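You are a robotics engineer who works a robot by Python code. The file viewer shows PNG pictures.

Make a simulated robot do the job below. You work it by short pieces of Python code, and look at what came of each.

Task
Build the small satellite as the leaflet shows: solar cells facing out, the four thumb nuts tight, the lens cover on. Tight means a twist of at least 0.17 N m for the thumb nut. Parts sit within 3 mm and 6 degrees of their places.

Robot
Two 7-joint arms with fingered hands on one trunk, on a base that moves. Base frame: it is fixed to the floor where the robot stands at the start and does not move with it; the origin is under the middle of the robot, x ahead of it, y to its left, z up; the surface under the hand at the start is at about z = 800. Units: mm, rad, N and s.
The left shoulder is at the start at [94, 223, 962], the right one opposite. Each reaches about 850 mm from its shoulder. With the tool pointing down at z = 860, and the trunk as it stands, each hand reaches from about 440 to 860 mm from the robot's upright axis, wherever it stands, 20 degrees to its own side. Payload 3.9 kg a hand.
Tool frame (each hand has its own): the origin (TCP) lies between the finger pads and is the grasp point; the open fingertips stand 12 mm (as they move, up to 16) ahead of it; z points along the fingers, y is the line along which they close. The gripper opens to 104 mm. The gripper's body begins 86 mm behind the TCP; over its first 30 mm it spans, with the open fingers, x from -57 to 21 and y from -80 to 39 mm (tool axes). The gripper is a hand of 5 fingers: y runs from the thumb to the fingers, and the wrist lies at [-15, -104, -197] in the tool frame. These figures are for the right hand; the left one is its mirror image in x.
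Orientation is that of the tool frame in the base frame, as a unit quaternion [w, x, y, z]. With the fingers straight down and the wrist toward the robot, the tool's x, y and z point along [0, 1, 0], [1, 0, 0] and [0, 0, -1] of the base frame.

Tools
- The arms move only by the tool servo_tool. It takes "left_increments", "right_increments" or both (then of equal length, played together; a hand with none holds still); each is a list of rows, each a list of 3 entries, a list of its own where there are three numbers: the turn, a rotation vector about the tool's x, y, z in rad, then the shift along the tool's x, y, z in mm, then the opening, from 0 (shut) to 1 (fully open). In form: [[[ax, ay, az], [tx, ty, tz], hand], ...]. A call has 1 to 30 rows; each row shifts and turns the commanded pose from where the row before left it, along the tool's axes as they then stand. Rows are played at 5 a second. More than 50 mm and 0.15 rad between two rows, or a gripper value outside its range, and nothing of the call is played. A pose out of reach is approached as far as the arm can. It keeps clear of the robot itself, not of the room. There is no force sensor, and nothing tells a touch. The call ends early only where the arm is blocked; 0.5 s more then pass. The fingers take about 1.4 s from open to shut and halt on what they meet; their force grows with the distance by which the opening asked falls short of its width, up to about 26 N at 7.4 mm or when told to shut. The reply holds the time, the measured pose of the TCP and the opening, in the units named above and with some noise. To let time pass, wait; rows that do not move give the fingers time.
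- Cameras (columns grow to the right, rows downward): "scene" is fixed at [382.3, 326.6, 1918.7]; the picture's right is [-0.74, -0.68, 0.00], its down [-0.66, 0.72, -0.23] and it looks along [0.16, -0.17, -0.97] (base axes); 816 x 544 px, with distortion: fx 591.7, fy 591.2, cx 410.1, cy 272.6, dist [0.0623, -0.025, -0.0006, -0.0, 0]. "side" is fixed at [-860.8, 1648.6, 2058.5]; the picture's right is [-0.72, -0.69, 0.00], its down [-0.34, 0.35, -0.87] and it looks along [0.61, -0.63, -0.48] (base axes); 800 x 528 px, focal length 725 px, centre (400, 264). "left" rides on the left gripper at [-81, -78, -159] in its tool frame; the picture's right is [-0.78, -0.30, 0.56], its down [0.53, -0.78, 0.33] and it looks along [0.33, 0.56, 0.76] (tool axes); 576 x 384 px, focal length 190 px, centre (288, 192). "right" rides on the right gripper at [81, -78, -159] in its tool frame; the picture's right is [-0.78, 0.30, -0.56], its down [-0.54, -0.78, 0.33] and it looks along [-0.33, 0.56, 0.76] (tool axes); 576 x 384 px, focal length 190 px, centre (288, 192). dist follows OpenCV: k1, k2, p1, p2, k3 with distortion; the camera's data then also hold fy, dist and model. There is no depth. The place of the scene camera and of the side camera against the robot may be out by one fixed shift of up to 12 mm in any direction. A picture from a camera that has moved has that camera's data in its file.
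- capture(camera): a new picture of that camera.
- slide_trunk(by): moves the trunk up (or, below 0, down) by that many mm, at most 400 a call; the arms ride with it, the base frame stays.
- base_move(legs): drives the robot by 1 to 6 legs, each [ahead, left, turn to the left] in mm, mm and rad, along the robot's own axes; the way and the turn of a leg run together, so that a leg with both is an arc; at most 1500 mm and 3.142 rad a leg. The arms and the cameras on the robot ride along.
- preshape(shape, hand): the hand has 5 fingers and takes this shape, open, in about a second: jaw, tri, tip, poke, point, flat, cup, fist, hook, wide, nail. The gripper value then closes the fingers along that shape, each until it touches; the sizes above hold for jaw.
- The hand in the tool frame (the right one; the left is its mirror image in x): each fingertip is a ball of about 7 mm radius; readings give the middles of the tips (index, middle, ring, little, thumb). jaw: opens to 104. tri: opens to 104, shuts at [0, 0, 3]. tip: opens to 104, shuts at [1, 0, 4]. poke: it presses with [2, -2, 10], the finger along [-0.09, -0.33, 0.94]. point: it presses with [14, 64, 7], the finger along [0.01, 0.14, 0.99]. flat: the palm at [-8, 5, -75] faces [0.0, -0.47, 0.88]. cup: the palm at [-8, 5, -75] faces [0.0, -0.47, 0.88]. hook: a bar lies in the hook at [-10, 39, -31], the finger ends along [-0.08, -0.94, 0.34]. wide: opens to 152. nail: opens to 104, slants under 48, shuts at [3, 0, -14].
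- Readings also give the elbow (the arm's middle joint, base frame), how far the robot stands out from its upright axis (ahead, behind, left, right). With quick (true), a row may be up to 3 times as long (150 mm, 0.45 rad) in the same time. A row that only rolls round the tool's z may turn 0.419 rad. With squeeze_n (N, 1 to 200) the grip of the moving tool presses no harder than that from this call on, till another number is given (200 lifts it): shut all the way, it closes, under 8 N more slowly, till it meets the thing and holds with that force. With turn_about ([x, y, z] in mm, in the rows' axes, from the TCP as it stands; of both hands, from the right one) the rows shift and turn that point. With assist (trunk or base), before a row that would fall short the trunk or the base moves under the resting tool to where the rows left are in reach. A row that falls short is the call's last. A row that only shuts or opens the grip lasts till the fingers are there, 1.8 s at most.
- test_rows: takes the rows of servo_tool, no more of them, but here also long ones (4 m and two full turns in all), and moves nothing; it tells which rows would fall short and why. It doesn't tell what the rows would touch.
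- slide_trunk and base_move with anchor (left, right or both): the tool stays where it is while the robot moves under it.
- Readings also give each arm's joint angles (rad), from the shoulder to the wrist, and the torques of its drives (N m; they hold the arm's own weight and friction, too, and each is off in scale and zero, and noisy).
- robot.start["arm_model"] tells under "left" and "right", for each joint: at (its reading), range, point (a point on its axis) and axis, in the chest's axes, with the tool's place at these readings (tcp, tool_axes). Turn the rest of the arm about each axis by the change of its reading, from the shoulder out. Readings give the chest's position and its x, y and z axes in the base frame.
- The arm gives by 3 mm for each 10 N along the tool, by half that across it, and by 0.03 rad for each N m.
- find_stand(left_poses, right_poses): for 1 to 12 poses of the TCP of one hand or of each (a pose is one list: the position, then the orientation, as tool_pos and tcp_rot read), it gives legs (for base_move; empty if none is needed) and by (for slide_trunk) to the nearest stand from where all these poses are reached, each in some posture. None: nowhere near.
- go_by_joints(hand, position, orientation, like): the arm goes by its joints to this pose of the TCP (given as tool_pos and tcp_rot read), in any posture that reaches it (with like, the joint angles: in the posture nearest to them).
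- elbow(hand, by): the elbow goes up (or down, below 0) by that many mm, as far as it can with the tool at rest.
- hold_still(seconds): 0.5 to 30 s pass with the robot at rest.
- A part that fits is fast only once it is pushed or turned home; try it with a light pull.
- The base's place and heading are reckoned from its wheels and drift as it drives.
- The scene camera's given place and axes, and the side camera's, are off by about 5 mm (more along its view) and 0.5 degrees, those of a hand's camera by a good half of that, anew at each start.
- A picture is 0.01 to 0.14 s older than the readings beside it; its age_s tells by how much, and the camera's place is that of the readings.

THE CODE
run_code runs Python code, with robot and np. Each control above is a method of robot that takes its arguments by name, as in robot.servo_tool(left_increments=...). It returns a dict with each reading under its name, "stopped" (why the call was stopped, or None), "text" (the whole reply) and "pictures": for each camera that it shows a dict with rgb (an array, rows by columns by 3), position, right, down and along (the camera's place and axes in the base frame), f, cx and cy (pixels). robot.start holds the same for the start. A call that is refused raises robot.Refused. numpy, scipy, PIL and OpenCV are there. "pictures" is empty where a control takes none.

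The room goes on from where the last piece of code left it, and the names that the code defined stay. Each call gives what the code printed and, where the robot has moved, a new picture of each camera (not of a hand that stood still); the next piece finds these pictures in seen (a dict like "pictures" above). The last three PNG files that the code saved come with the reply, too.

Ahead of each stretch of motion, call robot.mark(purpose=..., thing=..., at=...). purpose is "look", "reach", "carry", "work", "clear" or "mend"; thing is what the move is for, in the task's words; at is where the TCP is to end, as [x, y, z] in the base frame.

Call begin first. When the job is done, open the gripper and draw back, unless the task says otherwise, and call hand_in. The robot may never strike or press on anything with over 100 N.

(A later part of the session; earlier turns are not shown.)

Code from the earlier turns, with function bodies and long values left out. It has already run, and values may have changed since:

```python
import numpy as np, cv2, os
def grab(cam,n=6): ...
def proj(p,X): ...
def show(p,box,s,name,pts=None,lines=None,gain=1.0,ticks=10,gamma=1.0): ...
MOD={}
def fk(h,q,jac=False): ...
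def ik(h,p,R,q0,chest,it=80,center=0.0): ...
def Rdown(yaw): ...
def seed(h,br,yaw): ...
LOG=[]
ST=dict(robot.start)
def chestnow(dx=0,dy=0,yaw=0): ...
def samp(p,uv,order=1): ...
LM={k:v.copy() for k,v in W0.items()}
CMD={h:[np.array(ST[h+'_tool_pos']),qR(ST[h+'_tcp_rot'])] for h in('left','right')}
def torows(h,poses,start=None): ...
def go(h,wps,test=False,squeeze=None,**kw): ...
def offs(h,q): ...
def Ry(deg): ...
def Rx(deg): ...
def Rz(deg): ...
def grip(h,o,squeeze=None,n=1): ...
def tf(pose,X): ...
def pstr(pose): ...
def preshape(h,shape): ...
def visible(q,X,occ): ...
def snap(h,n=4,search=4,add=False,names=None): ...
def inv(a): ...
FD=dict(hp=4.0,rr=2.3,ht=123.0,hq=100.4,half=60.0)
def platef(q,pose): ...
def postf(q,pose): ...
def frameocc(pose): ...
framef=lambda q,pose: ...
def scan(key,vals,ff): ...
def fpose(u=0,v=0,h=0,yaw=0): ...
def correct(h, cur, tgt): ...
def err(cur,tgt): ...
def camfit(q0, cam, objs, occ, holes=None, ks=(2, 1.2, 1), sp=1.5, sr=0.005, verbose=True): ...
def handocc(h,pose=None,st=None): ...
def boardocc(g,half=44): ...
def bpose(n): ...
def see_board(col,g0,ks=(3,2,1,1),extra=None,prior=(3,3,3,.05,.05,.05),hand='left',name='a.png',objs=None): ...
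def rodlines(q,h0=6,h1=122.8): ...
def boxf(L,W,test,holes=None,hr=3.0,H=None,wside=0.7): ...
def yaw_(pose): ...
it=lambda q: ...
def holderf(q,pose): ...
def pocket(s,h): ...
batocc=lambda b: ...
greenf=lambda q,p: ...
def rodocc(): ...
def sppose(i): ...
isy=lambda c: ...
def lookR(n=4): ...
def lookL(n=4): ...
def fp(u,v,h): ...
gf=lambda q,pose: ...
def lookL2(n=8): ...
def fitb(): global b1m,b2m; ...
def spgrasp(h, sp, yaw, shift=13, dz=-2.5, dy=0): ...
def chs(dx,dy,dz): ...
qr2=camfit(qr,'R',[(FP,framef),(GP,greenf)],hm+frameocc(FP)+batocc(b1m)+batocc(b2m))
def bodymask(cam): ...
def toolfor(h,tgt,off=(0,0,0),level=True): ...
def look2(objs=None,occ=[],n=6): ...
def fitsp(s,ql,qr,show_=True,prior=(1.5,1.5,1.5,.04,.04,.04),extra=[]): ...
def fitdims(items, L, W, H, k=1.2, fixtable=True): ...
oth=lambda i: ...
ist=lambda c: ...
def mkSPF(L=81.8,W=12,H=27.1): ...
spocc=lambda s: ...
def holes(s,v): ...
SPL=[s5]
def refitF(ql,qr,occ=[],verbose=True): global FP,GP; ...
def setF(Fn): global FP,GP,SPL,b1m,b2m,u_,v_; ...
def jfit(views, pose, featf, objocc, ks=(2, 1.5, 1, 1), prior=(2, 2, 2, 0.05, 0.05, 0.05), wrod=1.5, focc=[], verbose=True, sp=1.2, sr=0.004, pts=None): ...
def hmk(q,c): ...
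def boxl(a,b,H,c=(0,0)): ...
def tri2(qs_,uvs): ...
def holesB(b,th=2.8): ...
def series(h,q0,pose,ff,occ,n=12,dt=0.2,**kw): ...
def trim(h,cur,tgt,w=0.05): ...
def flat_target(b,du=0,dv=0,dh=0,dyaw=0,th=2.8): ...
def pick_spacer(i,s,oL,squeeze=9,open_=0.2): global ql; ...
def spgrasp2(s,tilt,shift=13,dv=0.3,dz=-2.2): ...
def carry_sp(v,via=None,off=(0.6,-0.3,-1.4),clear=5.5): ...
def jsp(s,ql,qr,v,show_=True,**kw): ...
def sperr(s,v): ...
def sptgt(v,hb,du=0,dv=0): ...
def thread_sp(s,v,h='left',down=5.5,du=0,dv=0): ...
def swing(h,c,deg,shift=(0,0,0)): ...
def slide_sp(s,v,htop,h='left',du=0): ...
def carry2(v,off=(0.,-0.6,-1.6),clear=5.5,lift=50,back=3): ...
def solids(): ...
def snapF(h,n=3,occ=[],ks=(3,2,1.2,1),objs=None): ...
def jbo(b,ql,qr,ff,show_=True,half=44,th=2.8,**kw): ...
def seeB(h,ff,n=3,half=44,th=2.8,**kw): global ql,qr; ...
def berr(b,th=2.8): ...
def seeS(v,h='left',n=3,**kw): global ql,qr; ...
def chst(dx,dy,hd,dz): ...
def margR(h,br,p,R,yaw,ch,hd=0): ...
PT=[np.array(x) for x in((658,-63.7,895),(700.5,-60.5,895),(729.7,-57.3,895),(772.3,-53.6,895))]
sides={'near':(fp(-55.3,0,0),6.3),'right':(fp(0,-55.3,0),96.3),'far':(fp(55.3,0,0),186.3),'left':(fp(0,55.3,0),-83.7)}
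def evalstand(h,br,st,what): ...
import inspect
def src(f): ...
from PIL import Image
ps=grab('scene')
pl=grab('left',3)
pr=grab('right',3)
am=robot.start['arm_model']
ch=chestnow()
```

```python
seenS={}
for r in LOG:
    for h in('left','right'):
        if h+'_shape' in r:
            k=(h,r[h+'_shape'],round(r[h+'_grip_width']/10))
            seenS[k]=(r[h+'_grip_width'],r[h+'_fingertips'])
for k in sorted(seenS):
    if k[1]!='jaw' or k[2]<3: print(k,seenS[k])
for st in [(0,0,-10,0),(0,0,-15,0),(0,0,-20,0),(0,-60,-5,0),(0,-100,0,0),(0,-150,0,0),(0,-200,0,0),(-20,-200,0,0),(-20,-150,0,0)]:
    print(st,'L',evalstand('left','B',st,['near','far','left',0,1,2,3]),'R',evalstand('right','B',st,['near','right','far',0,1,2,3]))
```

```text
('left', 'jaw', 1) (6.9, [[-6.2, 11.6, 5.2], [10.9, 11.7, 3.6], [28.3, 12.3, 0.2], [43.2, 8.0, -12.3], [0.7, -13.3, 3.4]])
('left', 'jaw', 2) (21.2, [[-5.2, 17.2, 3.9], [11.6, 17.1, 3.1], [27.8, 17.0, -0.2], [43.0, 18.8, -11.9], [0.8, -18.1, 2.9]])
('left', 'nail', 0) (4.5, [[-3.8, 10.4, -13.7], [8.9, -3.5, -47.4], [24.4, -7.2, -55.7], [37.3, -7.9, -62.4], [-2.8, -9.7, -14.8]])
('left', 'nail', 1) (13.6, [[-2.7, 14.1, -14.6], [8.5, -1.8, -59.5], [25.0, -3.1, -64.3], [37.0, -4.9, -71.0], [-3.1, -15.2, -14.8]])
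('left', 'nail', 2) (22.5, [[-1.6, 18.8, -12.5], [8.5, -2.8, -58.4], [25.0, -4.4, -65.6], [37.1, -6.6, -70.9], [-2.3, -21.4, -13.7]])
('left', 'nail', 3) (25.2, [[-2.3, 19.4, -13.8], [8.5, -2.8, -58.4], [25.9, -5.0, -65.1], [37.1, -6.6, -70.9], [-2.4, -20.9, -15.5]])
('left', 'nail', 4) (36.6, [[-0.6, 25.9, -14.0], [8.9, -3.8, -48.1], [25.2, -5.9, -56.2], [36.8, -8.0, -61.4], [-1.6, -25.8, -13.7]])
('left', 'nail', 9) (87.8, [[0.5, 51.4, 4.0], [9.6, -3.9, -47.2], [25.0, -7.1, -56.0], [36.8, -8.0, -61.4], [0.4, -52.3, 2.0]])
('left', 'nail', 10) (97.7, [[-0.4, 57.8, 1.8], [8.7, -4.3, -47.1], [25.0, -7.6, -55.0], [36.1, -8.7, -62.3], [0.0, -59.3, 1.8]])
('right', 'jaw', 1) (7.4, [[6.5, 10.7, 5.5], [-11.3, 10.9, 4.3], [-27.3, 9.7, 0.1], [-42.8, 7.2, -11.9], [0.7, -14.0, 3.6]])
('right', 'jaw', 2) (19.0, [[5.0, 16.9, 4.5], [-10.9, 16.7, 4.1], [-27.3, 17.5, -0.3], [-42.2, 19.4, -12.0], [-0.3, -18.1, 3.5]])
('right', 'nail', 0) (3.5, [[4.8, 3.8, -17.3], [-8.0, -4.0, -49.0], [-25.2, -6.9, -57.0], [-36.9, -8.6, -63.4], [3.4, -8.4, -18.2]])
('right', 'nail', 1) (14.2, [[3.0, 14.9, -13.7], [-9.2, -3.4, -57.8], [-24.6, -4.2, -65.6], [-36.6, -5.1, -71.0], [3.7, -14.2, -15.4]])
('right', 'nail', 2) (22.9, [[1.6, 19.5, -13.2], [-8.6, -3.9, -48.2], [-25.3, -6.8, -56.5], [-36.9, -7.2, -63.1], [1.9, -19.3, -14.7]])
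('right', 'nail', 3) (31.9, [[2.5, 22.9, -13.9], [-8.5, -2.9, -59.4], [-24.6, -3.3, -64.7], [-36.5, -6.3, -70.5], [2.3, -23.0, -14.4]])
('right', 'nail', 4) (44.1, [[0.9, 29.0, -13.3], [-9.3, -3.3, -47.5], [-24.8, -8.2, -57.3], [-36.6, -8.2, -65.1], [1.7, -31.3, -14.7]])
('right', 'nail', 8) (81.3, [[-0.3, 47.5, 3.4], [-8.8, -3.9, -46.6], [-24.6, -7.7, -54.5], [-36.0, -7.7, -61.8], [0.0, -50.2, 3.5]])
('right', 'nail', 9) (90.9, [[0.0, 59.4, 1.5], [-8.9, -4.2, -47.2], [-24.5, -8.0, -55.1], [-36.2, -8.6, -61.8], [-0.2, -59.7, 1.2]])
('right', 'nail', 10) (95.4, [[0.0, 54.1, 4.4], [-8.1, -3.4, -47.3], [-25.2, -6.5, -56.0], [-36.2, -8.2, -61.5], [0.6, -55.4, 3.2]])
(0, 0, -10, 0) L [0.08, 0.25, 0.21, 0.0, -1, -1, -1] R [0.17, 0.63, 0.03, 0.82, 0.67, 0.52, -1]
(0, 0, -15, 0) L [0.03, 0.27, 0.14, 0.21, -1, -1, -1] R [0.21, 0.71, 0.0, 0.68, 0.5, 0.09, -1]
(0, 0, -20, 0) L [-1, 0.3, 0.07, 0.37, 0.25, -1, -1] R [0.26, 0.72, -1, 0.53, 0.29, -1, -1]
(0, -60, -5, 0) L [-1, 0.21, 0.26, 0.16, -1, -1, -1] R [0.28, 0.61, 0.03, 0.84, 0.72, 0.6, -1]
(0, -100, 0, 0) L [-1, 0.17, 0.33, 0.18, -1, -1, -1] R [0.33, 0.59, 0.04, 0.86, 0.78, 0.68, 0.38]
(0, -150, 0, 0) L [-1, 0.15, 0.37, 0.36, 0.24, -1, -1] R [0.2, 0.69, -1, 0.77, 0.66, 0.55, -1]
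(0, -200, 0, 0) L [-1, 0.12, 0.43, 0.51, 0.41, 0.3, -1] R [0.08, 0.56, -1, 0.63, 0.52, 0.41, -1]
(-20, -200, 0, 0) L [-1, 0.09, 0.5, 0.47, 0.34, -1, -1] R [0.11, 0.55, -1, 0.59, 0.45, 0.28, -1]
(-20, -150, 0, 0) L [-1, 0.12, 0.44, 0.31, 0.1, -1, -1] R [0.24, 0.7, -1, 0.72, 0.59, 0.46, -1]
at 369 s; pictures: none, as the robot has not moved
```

```python
def yrange(h,br,p,st,mn=0.05):
    ch=chst(*st); ys=np.arange(-100,240,10) if h=='right' else np.arange(-240,100,10)
    ok=[y for y in ys if margR(h,br,p,Rdown(y),y,ch,st[2])>=mn]
    return (int(ok[0]),int(ok[-1]),len(ok)==(ok[-1]-ok[0])//10+1) if ok else None
for st in [(0,0,0,0),(0,-100,0,0)]:
    print(st)
    for u,v in((-34,-34),(34,-34),(34,34),(-34,34)):
        print('  ',u,v,'R',yrange('right','B',fp(u,v,120),st),'L',yrange('left','B',fp(u,v,120),st))
    print('   nut4 L',yrange('left','B',np.array([665,663,816.]),st),'nuts R',[yrange('right','B',LM['nut%d'%i]+[0,0,2],st) for i in(1,2,3)],'nut1 L',yrange('left','B',LM['nut1']+[0,0,2],st))
```

```text
(0, 0, 0, 0)
   -34 -34 R (-50, 230, np.True_) L (-240, 50, np.True_)
   34 -34 R (-70, 230, np.True_) L (-240, 70, np.True_)
   34 34 R (-70, 230, np.True_) L (-240, 70, np.True_)
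   -34 34 R (-50, 230, np.True_) L (-240, 50, np.True_)
   nut4 L (-10, 80, np.True_) nuts R [(-20, 230, np.False_), (-30, 230, np.False_), (30, 230, np.True_)] nut1 L (-210, 40, np.True_)
(0, -100, 0, 0)
   -34 -34 R (-50, 230, np.True_) L (-240, 50, np.False_)
   34 -34 R (-80, 220, np.True_) L (-240, 70, np.True_)
   34 34 R (-40, 180, np.True_) L (-240, 70, np.True_)
   -34 34 R (-30, 210, np.True_) L (-240, 50, np.False_)
   nut4 L None nuts R [(-20, 230, np.True_), (-20, 230, np.True_), (-10, 230, np.True_)] nut1 L (-240, 50, np.True_)
at 369 s; pictures: none, as the robot has not moved
```

```python
qr=snapF('right',8)
c=[]
for a,b in((-1,-1),(-1,1),(1,-1)):
    uv=proj(qr,fp(a*54,b*54,100))[0]
    c.append(show(qr,(uv[0]-16,uv[1]-16,uv[0]+16,uv[1]+16),16,None,gain=1.7))
Image.fromarray(np.hstack([x[:500,:500] for x in c])).save('a.png')
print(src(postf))
show(qr2,(0,0,576,384),2,'b.png',ticks=50,gain=1.4);
```

```text
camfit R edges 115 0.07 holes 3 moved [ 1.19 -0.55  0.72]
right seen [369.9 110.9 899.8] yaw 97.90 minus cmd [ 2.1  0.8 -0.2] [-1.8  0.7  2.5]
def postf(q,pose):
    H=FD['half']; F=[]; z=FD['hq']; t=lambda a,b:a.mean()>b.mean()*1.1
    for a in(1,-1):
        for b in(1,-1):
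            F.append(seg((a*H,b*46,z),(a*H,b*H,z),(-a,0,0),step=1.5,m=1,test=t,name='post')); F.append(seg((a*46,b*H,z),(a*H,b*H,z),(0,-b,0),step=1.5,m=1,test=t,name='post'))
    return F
at 369 s; pictures: a.png, b.png
```

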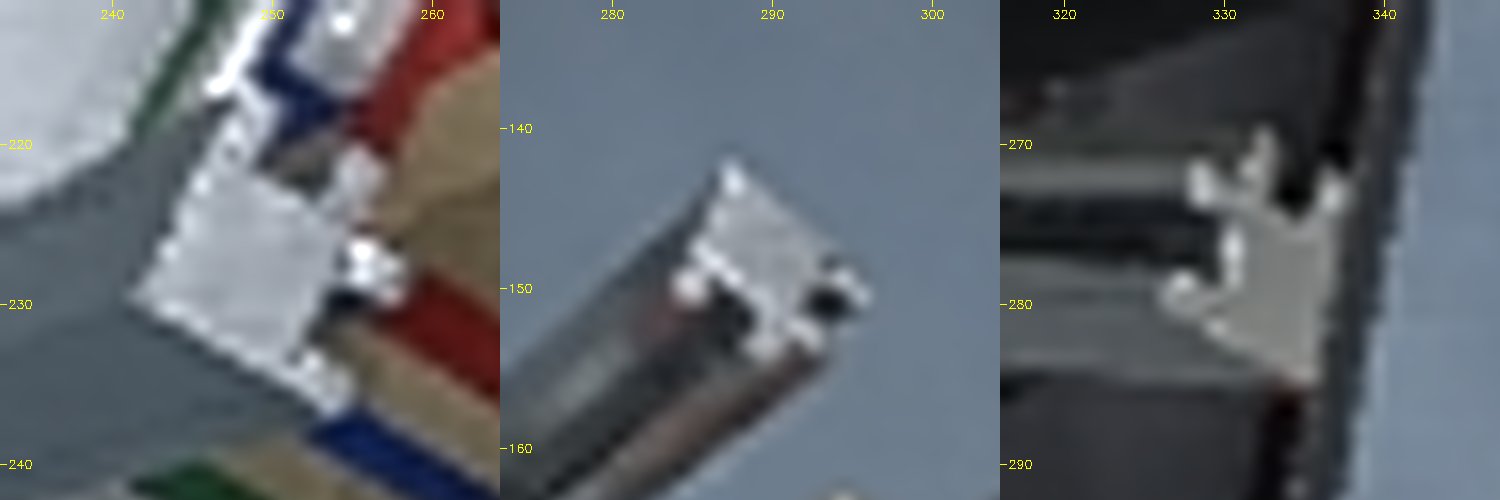

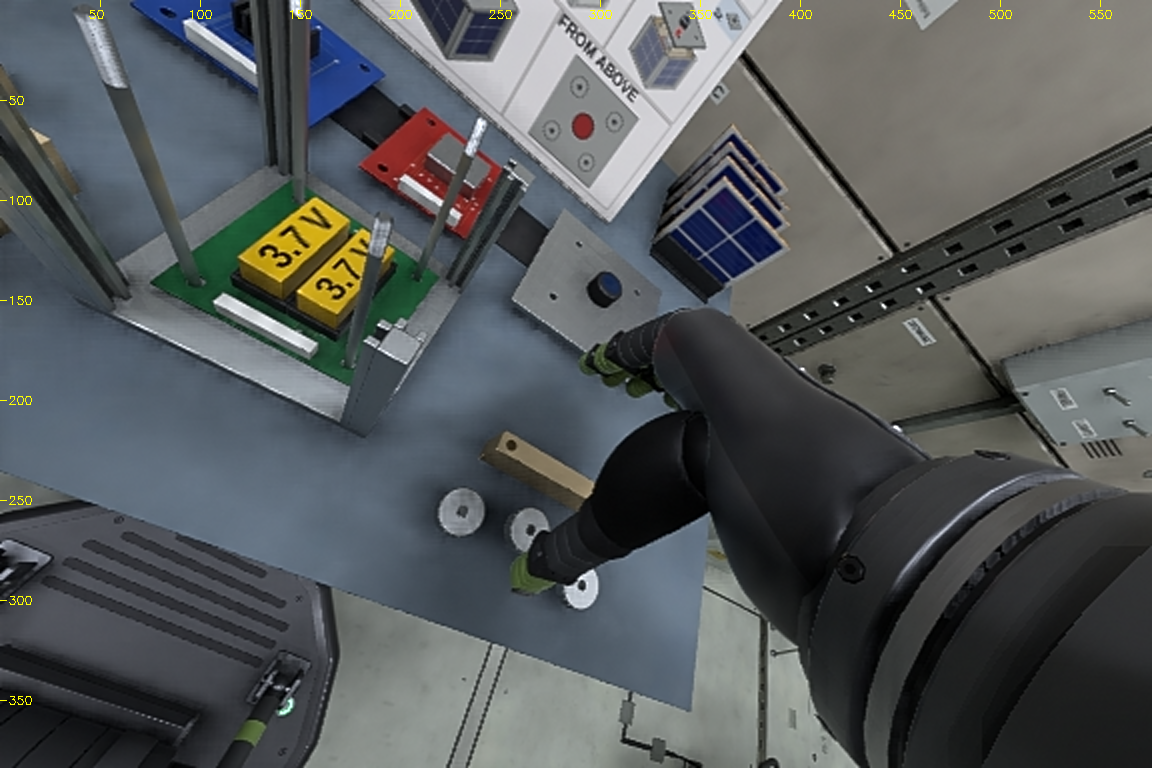

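```python
ch=chestnow()
def full(h,br,p,R,yaw,ch):
    q,e,mg,P=ik(h,np.array(p,float),R,seed(h,br,yaw),ch,it=60,center=0.3); rng=MOD[h]['range'] if 'range' in MOD[h] else np.array(am[h]['range'])
    rng=np.array(rng); m=np.minimum(q-rng[:,0],rng[:,1]-q)
    return (round(float(mg),2),int(m.argmin())+1) if e<2 else (-1,0)
for nm in('left','near','far'):
    c,y=sides[nm]
    for roll in(-30,-20,-10,0,10,20,30):
        R=Rdown(y)@Ry(roll)
        print(nm,roll,[[full('right','B',c+[0,0,z],R,y,chst(0,0,0,dz)) for z in(112,160,200)] for dz in(0,60)])
```

```text
left -30 [[(0.04, 6), (0.02, 6), (0.0, 6)], [(0.05, 6), (0.04, 6), (0.03, 6)]]
left -20 [[(0.1, 2), (0.1, 2), (0.11, 2)], [(0.1, 2), (0.1, 2), (0.1, 2)]]
left -10 [[(0.07, 7), (0.11, 2), (0.11, 2)], [(0.04, 7), (0.06, 7), (0.1, 7)]]
left 0 [[(-1, 0), (0.0, 7), (0.01, 7)], [(-1, 0), (-1, 0), (0.0, 7)]]
left 10 [[(-1, 0), (-1, 0), (-1, 0)], [(-1, 0), (-1, 0), (-1, 0)]]
left 20 [[(-1, 0), (-1, 0), (-1, 0)], [(-1, 0), (-1, 0), (-1, 0)]]
left 30 [[(-1, 0), (-1, 0), (-1, 0)], [(-1, 0), (-1, 0), (-1, 0)]]
near -30 [[(0.18, 2), (0.2, 2), (0.24, 2)], [(0.2, 2), (0.18, 2), (0.19, 2)]]
near -20 [[(0.28, 4), (0.25, 4), (0.25, 4)], [(0.23, 6), (0.29, 4), (0.26, 4)]]
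near -10 [[(0.19, 4), (0.16, 4), (0.15, 4)], [(0.24, 6), (0.2, 4), (0.17, 4)]]
near 0 [[(0.1, 4), (0.07, 4), (0.07, 4)], [(0.18, 4), (0.12, 4), (0.08, 4)]]
near 10 [[(0.04, 4), (0.0, 4), (0.0, 4)], [(0.13, 4), (0.05, 4), (0.01, 4)]]
near 20 [[(0.0, 4), (-1, 0), (-1, 0)], [(0.1, 4), (0.01, 4), (-1, 0)]]
near 30 [[(-1, 0), (-1, 0), (-1, 0)], [(0.1, 4), (0.0, 4), (-1, 0)]]
far -30 [[(0.29, 6), (0.26, 6), (0.23, 6)], [(0.33, 6), (0.3, 6), (0.27, 6)]]
far -20 [[(0.28, 6), (0.24, 6), (0.21, 6)], [(0.32, 6), (0.29, 6), (0.26, 6)]]
far -10 [[(0.25, 6), (0.21, 6), (0.17, 6)], [(0.29, 6), (0.25, 6), (0.22, 6)]]
far 0 [[(0.2, 6), (0.15, 6), (0.11, 6)], [(0.24, 6), (0.2, 6), (0.17, 6)]]
far 10 [[(0.13, 6), (0.09, 6), (0.05, 6)], [(0.17, 6), (0.14, 6), (0.11, 6)]]
far 20 [[(0.04, 6), (0.01, 6), (0.0, 6)], [(0.08, 6), (0.05, 6), (0.02, 6)]]
far 30 [[(0.0, 6), (0.0, 6), (0.0, 6)], [(0.0, 6), (0.0, 6), (0.0, 6)]]
at 369 s; pictures: none, as the robot has not moved
```

```python
def RP(yaw,roll=-13): return Rdown(yaw)@Ry(roll)
p0,R0=CMD['right']
for nm,k in(('left',0),('near',1),('far',2),('right',3)):
    c,y=sides[nm]
    wp=[(p0+[0,0,55],None,None),(PT[k]+[0,0,40],RP(5.4),None),(PT[k]+[0,0,-4],None,None),(PT[k]+[0,0,110],None,None),((PT[k]+c)/2*[1,1,0]+[0,0,1025],RP((5.4+y)/2),None),(c+[0,0,225],RP(y),None),(c+[0,0,190],None,None),(c+[0,0,108],None,None)]
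    rows=torows('right',[(np.array(w[0],float),w[1],0.2) for w in (lambda L:[(w[0],L.append(w[1] if w[1] is not None else L[-1]) or L[-1]) for w in wp])([R0])])
    print(nm,robot.test_rows(right_increments=rows)['text'])
```

```text
left every row is in reach
right fingertips at the last pose, as now bent (base frame): [[388.0, 184.0, 902.0], [371.0, 182.0, 906.0], [356.0, 181.0, 914.0], [345.0, 176.0, 929.0], [378.0, 218.0, 905.0]]
near every row is in reach
right fingertips at the last pose, as now bent (base frame): [[348.0, 146.0, 902.0], [350.0, 130.0, 906.0], [352.0, 115.0, 914.0], [356.0, 104.0, 929.0], [314.0, 137.0, 905.0]]
far every row is in reach
right fingertips at the last pose, as now bent (base frame): [[425.0, 145.0, 902.0], [424.0, 161.0, 906.0], [422.0, 176.0, 914.0], [418.0, 187.0, 929.0], [460.0, 154.0, 905.0]]
right every row is in reach
right fingertips at the last pose, as now bent (base frame): [[386.0, 107.0, 902.0], [403.0, 109.0, 906.0], [417.0, 110.0, 914.0], [429.0, 115.0, 929.0], [396.0, 73.0, 905.0]]
at 369 s; pictures: scene, side
```

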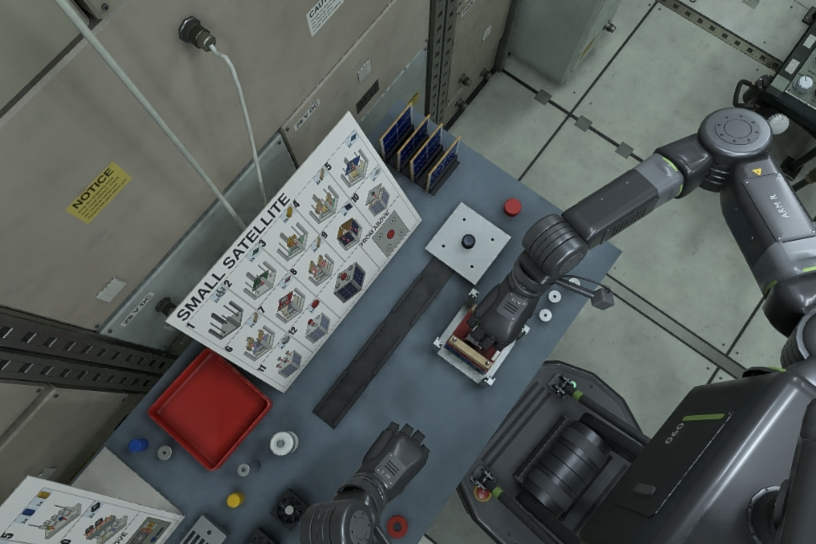

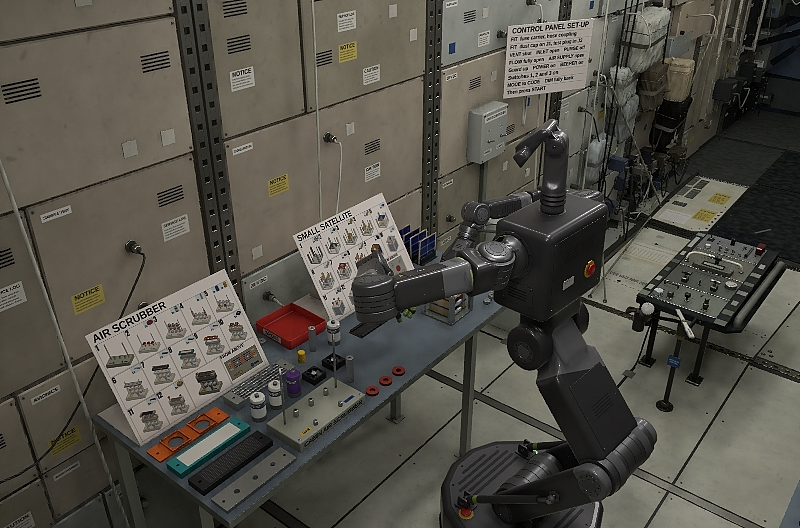

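```python
p0,R0=CMD['right']
robot.mark(purpose='clear',thing='spacer',at=[float(p0[0]+12),float(p0[1]-5),968.])
go('right',[(p0+[0,0,45],None,None,22),(np.array([p0[0]+12,p0[1]-5,968]),Rdown(92),None,25)],blend=12)
robot.mark(purpose='reach',thing='solar panel',at=[float(x) for x in PT[0]+[0,0,-5]])
preshape('right','tri')
ql=snapF('left',4); qr=snapF('right',4)
uv=proj(qr,fp(0,0,80))[0]; show(qr,(uv[0]-75,uv[1]-70,uv[0]+75,uv[1]+70),6,'a.png',gain=1.6,ticks=20)
uv=proj(ql,fp(0,0,70))[0]; show(ql,(uv[0]-60,uv[1]-60,uv[0]+60,uv[1]+60),7,'b.png',gain=1.6,ticks=20);
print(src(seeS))
```

```text
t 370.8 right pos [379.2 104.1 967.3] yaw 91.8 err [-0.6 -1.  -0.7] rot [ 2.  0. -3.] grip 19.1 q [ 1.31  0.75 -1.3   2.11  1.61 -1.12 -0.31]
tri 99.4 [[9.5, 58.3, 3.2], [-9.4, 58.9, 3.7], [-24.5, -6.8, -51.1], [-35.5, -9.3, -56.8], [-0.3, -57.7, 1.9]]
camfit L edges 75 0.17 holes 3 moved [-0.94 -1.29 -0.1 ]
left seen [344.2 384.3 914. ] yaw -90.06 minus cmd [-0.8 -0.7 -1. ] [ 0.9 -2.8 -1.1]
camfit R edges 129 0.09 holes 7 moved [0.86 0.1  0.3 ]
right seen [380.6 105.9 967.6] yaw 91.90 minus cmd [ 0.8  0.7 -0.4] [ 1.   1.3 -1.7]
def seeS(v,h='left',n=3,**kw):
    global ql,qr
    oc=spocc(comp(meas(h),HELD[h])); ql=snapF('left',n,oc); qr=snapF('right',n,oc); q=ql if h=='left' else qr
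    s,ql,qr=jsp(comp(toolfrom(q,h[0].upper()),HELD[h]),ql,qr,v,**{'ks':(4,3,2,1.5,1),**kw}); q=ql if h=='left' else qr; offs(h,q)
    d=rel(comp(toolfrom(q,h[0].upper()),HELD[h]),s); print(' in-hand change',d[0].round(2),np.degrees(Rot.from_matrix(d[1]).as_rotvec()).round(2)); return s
at 372 s; pictures: scene, right, side, a.png, b.png
```

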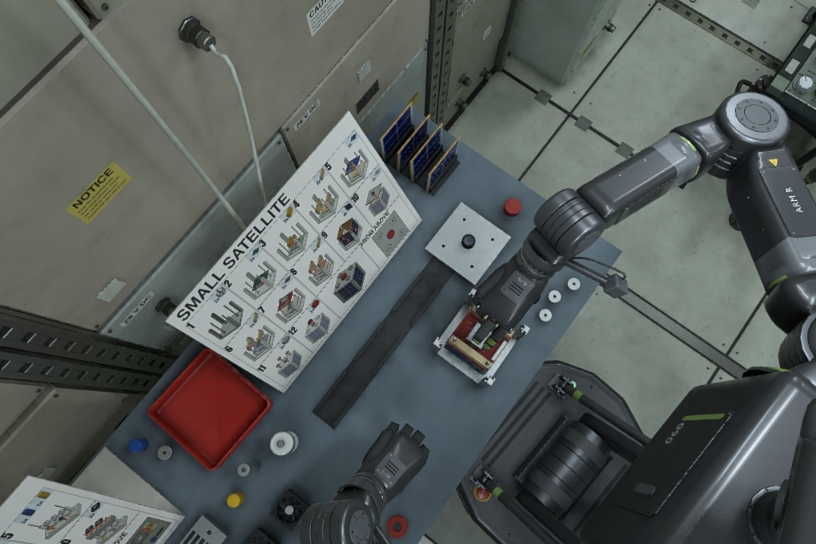

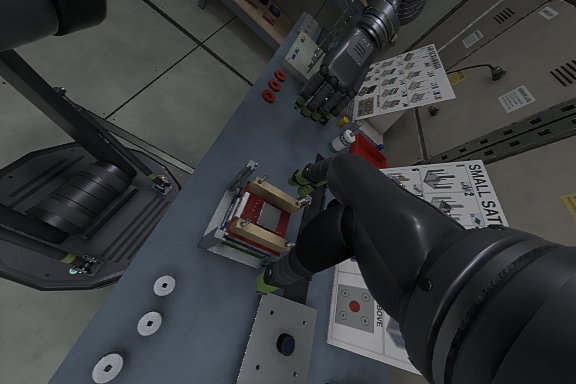

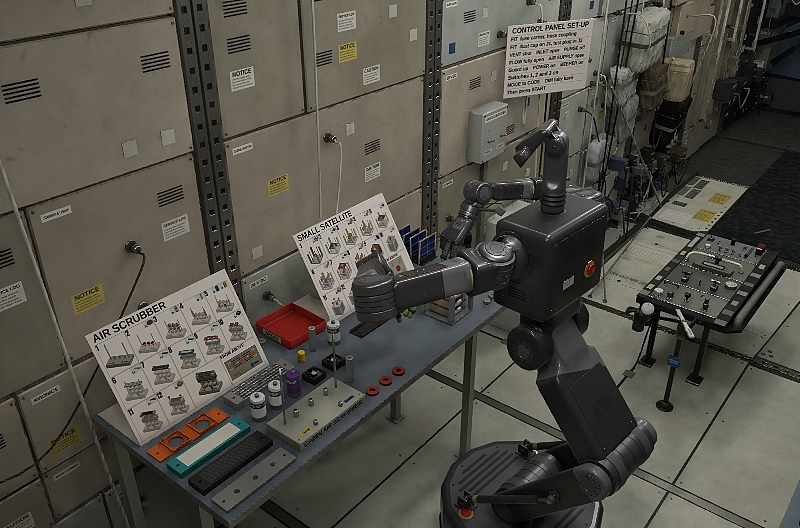

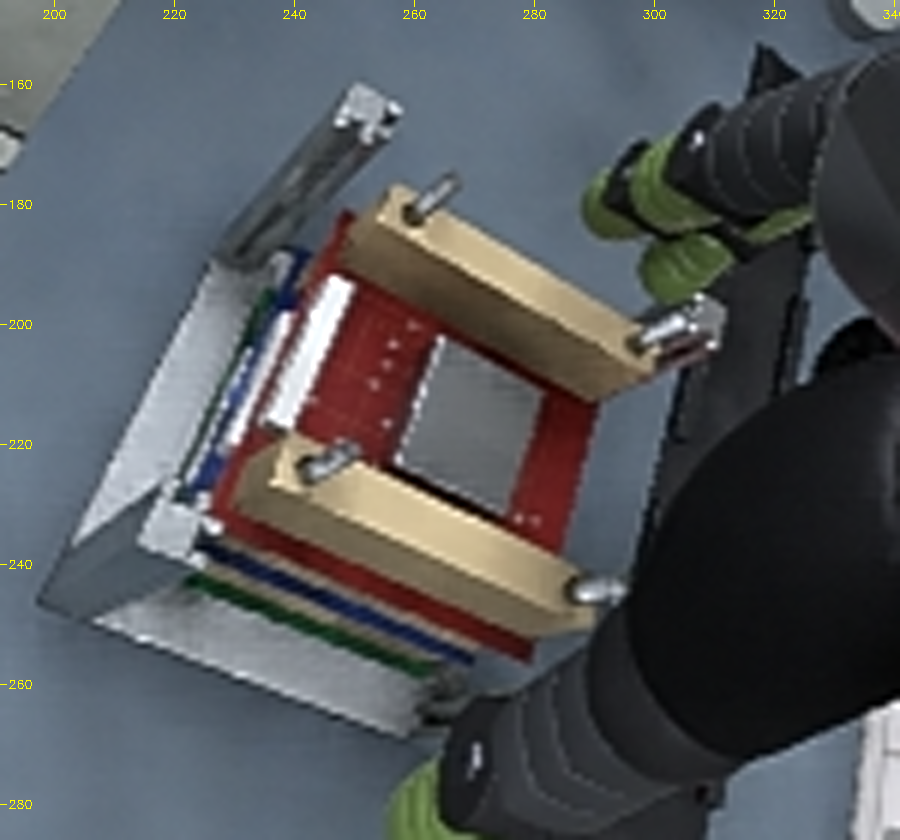

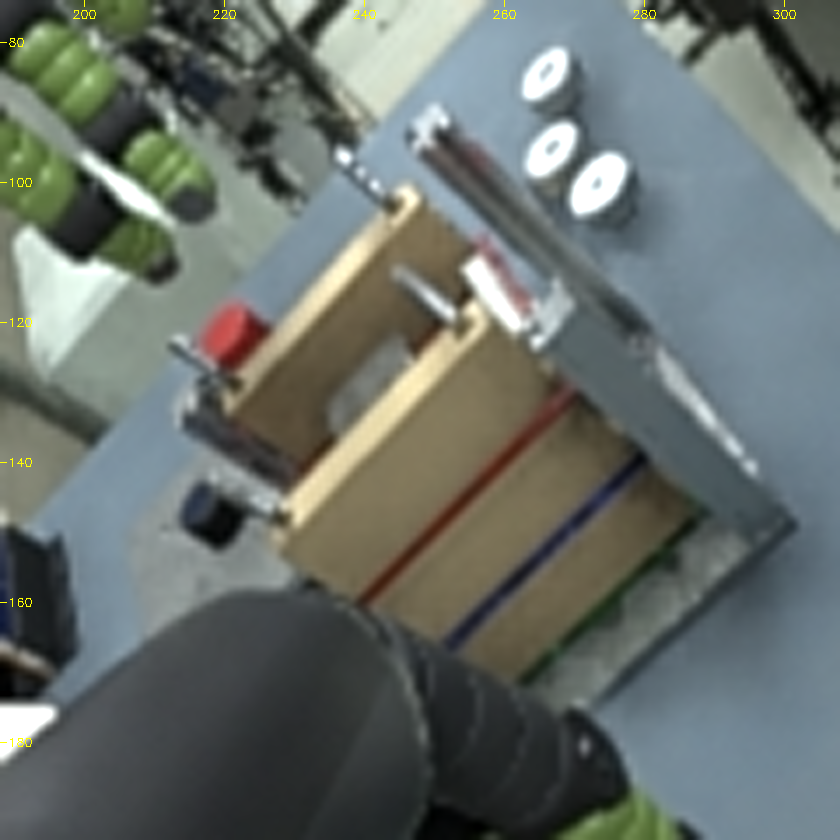

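```python
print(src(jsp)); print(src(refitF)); print([pstr(s) for s in SPL]); print(FD)
for v in(-34,34):
    s,_,_=jsp(fpose(0,v,100.5) if True else None,ql,qr,v,ks=(2,1.5,1,1))
```

```text
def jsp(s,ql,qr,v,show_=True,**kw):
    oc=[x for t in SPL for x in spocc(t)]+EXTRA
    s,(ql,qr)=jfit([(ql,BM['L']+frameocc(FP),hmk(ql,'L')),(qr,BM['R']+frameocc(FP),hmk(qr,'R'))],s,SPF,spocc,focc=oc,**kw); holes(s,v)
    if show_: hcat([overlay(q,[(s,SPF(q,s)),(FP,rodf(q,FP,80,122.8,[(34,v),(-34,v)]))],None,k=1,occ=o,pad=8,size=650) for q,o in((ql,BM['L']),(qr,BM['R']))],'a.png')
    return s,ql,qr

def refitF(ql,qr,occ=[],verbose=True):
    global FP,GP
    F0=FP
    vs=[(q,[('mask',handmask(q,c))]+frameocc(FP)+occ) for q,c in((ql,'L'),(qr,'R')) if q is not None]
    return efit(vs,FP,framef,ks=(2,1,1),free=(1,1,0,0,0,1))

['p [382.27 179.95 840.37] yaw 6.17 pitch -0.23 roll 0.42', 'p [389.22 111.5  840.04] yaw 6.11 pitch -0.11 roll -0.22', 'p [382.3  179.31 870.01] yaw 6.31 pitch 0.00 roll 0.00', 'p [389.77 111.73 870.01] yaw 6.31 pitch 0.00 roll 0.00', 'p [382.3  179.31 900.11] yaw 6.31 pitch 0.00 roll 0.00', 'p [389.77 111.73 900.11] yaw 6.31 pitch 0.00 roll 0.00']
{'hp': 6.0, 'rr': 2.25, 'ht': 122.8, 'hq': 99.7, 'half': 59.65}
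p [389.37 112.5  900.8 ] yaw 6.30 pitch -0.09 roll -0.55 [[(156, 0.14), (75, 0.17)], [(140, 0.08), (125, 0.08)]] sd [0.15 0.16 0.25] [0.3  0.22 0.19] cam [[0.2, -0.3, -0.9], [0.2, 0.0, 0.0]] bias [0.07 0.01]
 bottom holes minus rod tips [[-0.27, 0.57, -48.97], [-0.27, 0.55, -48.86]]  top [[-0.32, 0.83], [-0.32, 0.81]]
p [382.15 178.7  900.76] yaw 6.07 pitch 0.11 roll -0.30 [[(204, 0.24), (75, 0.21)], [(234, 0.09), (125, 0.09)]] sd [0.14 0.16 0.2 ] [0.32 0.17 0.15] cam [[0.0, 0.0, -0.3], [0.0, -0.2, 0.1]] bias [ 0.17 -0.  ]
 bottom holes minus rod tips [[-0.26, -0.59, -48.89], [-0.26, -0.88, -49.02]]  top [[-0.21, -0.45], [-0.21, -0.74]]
at 372 s; pictures: a.png
```

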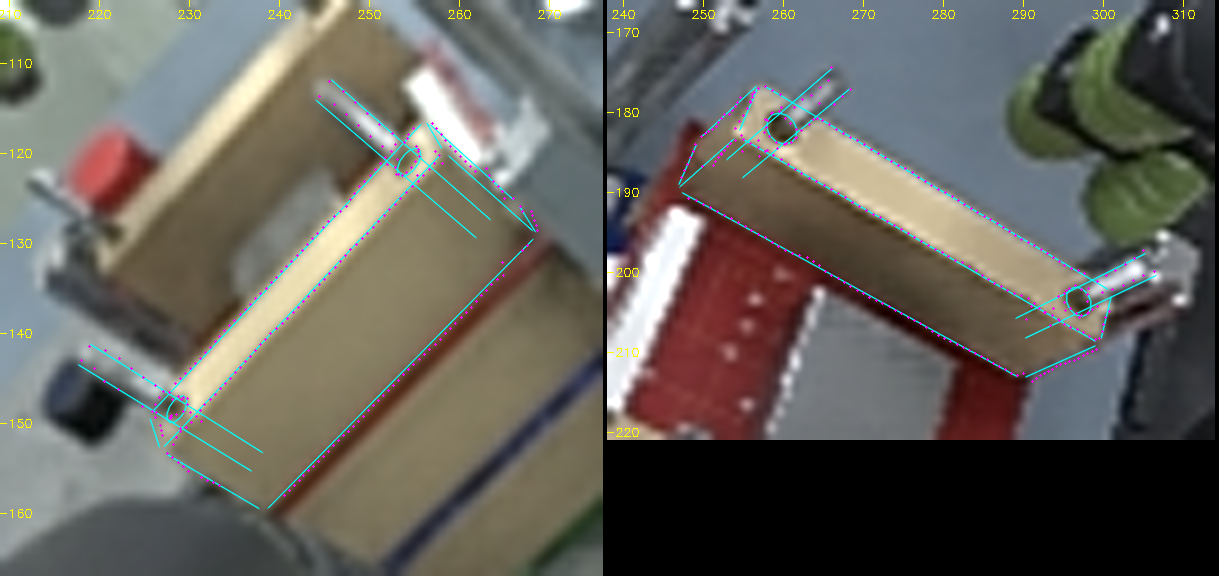

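```python
robot.mark(purpose='reach',thing='solar panel',at=[float(x) for x in PT[0]+[0,0,-3]])
go('right',[(np.array([610,-55,965.]),RP(10,-11),0.2),(PT[0]+[0,0,24],RP(5.4),0.13,25)],blend=35)
print(ST['right_fingertips'])
qr=snap('right',6)
uv=proj(qr,PT[0]+[20,0,-25])[0]; show(qr,(uv[0]-90,uv[1]-80,uv[0]+90,uv[1]+80),6,'a.png',gain=1.6,ticks=20);
offs('right',qr)
```

```text
t 376.0 right pos [658.4 -64.3 916.9] yaw 5.5 err [ 0.4 -0.6 -2.1] rot [-3. -0.  3.] grip 11.2 q [ 1.34  0.63 -1.39  1.46  0.76 -1.23  0.74]
[[9.4, 13.0, 4.1], [-9.3, 13.3, 3.3], [-24.9, -7.2, -55.0], [-36.5, -8.3, -62.6], [-0.7, -14.7, 3.2]]
snap right 2 0.03 [-0.1 -0.1  1.2] [-0.9  2.   2.2]
right seen [657.5 -64.4 918.9] yaw 5.55 minus cmd [-0.5 -0.7 -0.1] [ 0.2 -3.2  2.6]
at 376 s; pictures: scene, right, side, a.png
```

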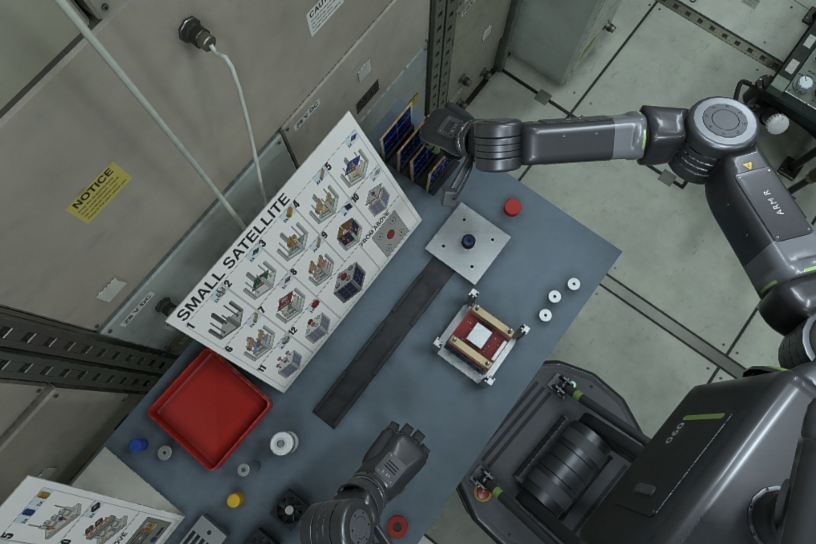

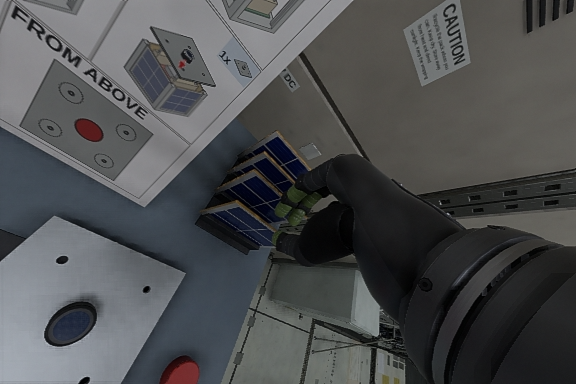

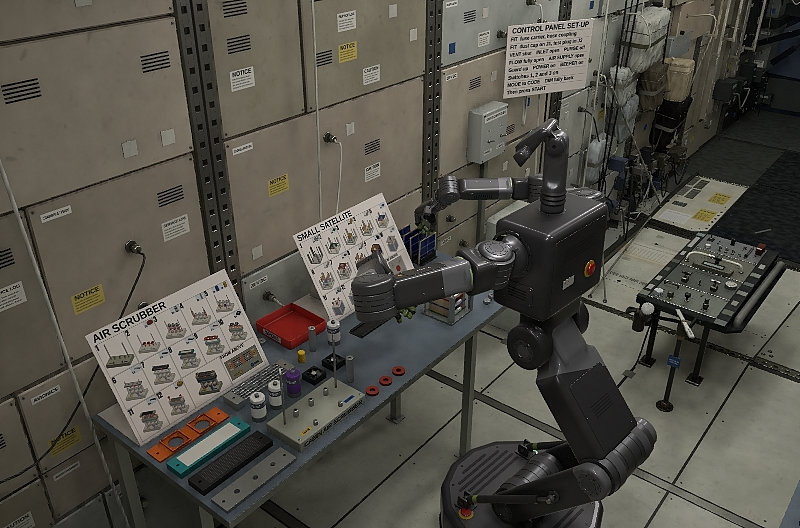

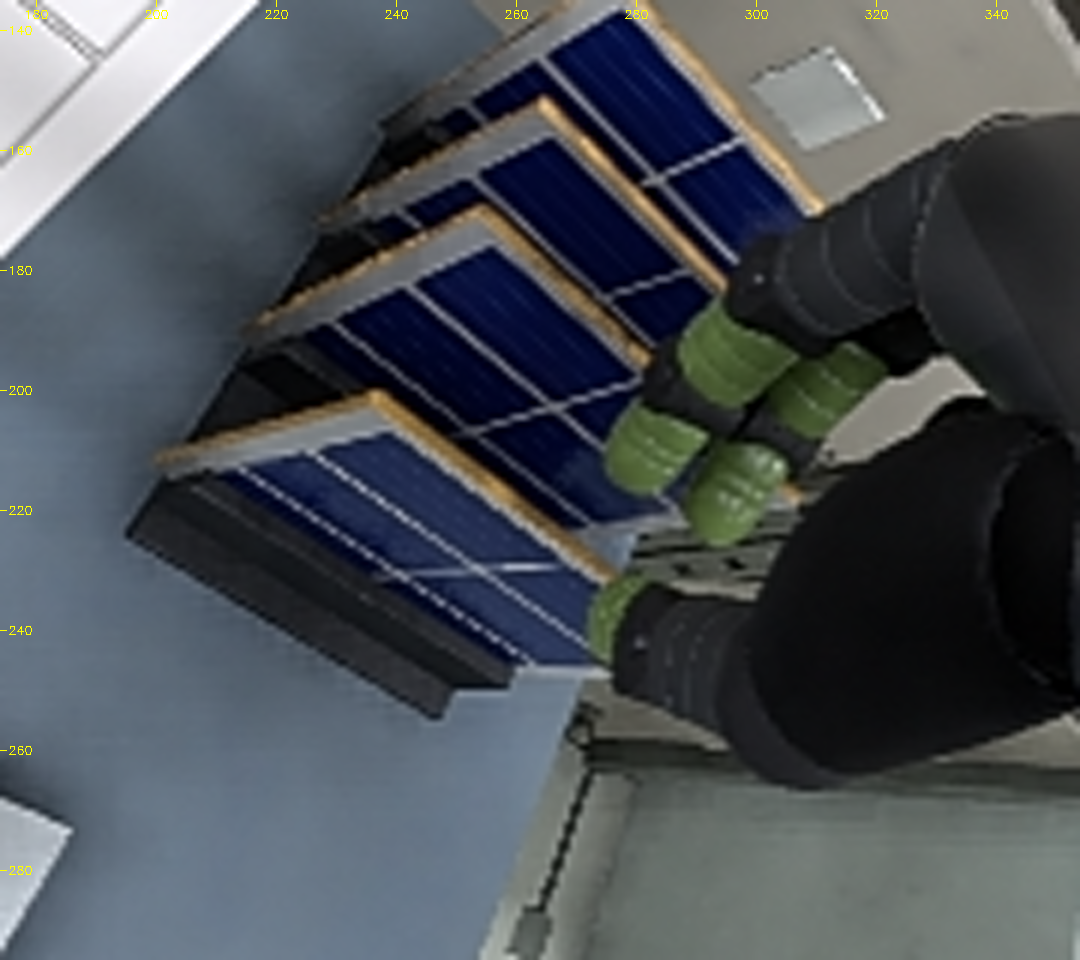

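```python
def ppose(c,yaw,lean=0): return (np.array(c,float),Rz(yaw-90)@Rx(lean))
PD=dict(W=97.5,H=93.,T=3.)
def pwire(pose,d=PD):
    W,H,T=d['W']/2,d['H'],d['T']/2
    return [tf(pose,np.array([[-W,y,0],[W,y,0],[W,y,-H],[-W,y,-H],[-W,y,0]])) for y in(-T,T)]
def rect_face(q,pose,s=6,y=-1.5,m=6):
    xs=np.arange(-48.75-m,48.75+m,1/s); zs=np.arange(m,-93-m,-1/s); X,Z=np.meshgrid(xs,zs)
    uv=proj(q,tf(pose,np.c_[X.ravel(),np.full(X.size,y),Z.ravel()])).reshape(*X.shape,2)
    I=samp(q,uv,3); c=np.clip(I*1.6,0,255).astype(np.uint8).copy()
    for x in range(-50,51,10): cv2.putText(c,str(x),(int((x-xs[0])*s)-8,14),0,.4,(255,255,0),1); cv2.line(c,(int((x-xs[0])*s),16),(int((x-xs[0])*s),24),(255,255,0),1)
    for z in range(0,-100,-10): cv2.putText(c,str(z),(0,int((zs[0]-z)*s)-2),0,.4,(255,255,0),1); cv2.line(c,(0,int((zs[0]-z)*s)),(24,int((zs[0]-z)*s)),(255,255,0),1)
    return c
P1=ppose(PT[0],5.4,-2.3); print(tf(P1,np.array([[0,0,-93.]])))
P1=ppose(PT[0],5.4,2.3); print(tf(P1,np.array([[0,0,-93.]])))
P2=ppose(PT[1],5.4,-2.3)
Image.fromarray(np.hstack([rect_face(qr,P1),rect_face(qr2,P1),rect_face(qr,P2)])).save('b.png')
L=[proj(qr,w) for P in(P1,P2) for w in pwire(P)]
show(qr,(190,150,320,260),8,'a.png',gain=1.6,ticks=20,lines=L);
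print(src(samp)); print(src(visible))
```

```text
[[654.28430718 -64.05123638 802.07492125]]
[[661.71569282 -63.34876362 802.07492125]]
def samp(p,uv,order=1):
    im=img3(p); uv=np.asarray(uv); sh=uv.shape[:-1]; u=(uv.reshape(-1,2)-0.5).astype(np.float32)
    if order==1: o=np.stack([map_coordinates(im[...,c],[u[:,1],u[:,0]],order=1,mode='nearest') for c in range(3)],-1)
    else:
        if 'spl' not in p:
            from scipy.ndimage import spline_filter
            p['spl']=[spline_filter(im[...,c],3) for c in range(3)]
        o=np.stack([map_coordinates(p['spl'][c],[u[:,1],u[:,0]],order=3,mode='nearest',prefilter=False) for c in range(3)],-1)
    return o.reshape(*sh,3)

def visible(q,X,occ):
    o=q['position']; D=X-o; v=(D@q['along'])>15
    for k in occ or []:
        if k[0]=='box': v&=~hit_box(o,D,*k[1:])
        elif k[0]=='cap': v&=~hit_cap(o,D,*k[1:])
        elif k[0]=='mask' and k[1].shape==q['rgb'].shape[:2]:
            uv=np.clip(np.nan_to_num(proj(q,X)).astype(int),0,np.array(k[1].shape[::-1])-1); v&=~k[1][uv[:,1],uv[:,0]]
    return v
at 376 s; pictures: b.png, a.png
```

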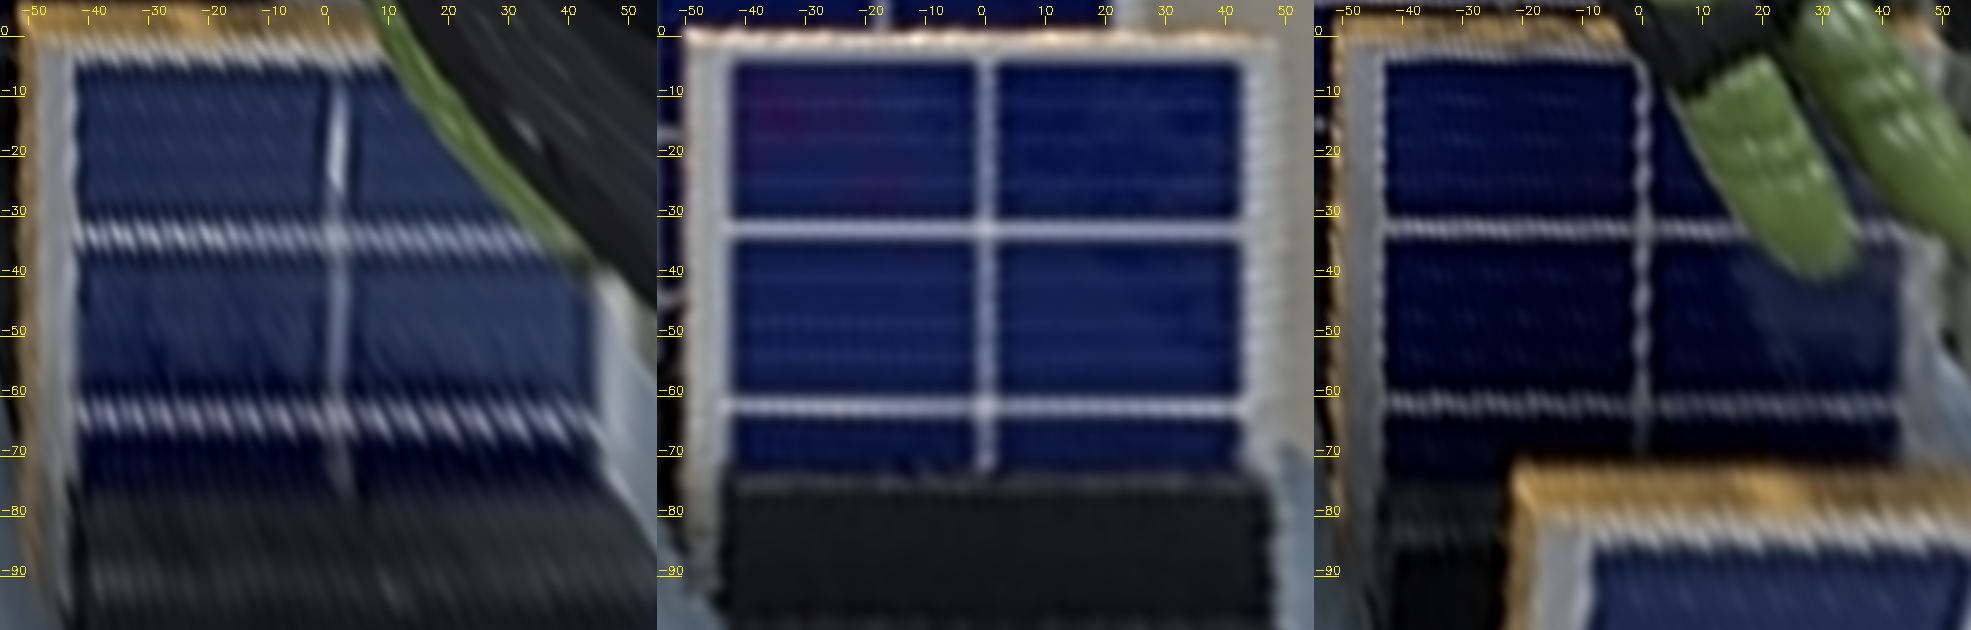

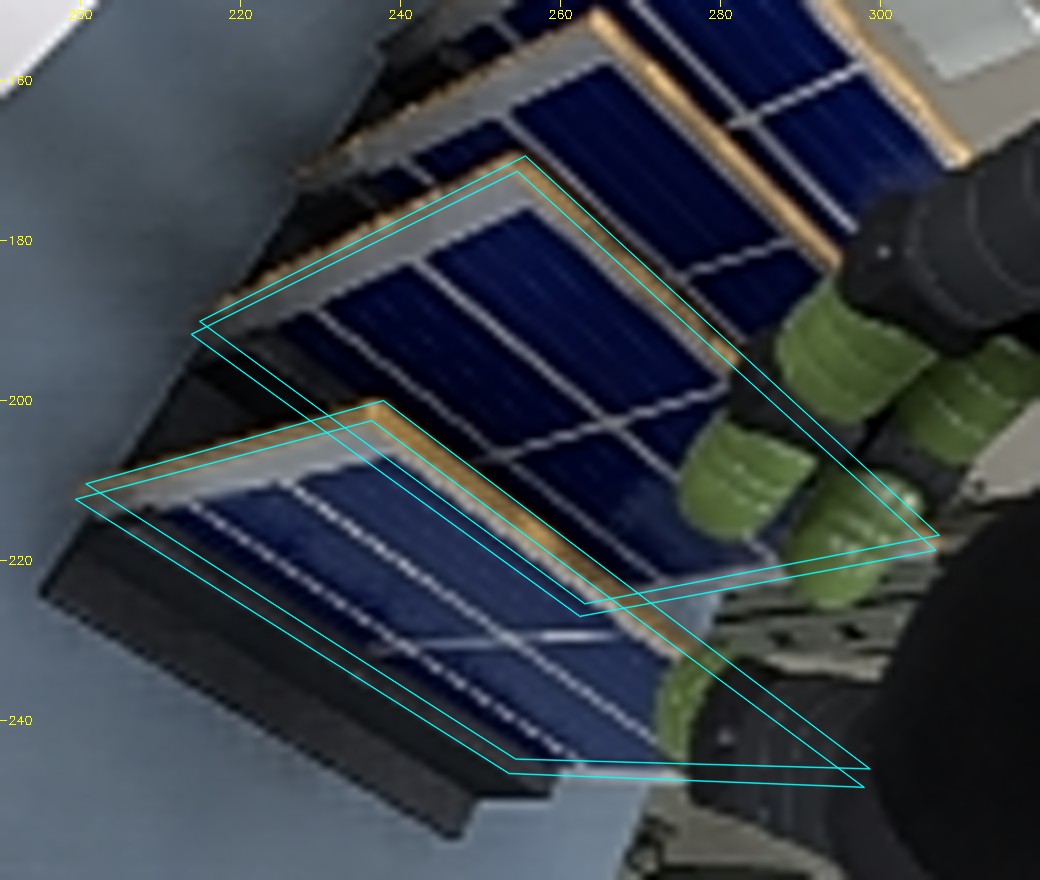

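```python
g=PT[0]+[2.6,0.6,-2.0]
robot.mark(purpose='reach',thing='solar panel',at=[float(x) for x in g])
go('right',[(g+[0,0,12],None,None,14),(g,None,None,10)],blend=5)
grip('right',0.0,squeeze=12)
qr=snap('right',6); offs('right',qr)
P1=ppose(g*[1,1,0]+[-1,0,895],5.4,1.3)
show(qr,(170,150,320,270),7,'a.png',gain=1.6,ticks=20,lines=[proj(qr,w) for w in pwire(P1)]);
```

```text
t 377.1 right pos [659.3 -66.  891.6] yaw 5.5 err [-1.3 -2.9 -1.4] rot [-3. -0.  3.] grip 11.2 q [ 1.3   0.62 -1.4   1.42  0.72 -1.18  0.76]
t 378.0 right pos [661.4 -65.9 893.1] yaw 5.6 err [ 0.8 -2.8  0.1] rot [-3. -3.  3.] grip 0.1 q [ 1.3   0.62 -1.4   1.43  0.72 -1.18  0.76]
[[9.4, 7.5, 3.6], [-9.0, 6.8, 4.4], [-24.8, -7.3, -57.2], [-36.8, -8.2, -62.7], [-0.6, -7.2, 3.4]]
snap right 2 0.04 [ 1.1 -1.5 -2.1] [ 1.8 -0.5 -0.1]
right seen [659.1 -64.6 895.2] yaw 5.63 minus cmd [-1.5 -1.5  2.2] [-0.5 -3.2  3.9]
at 378 s; pictures: scene, right, side, a.png
```

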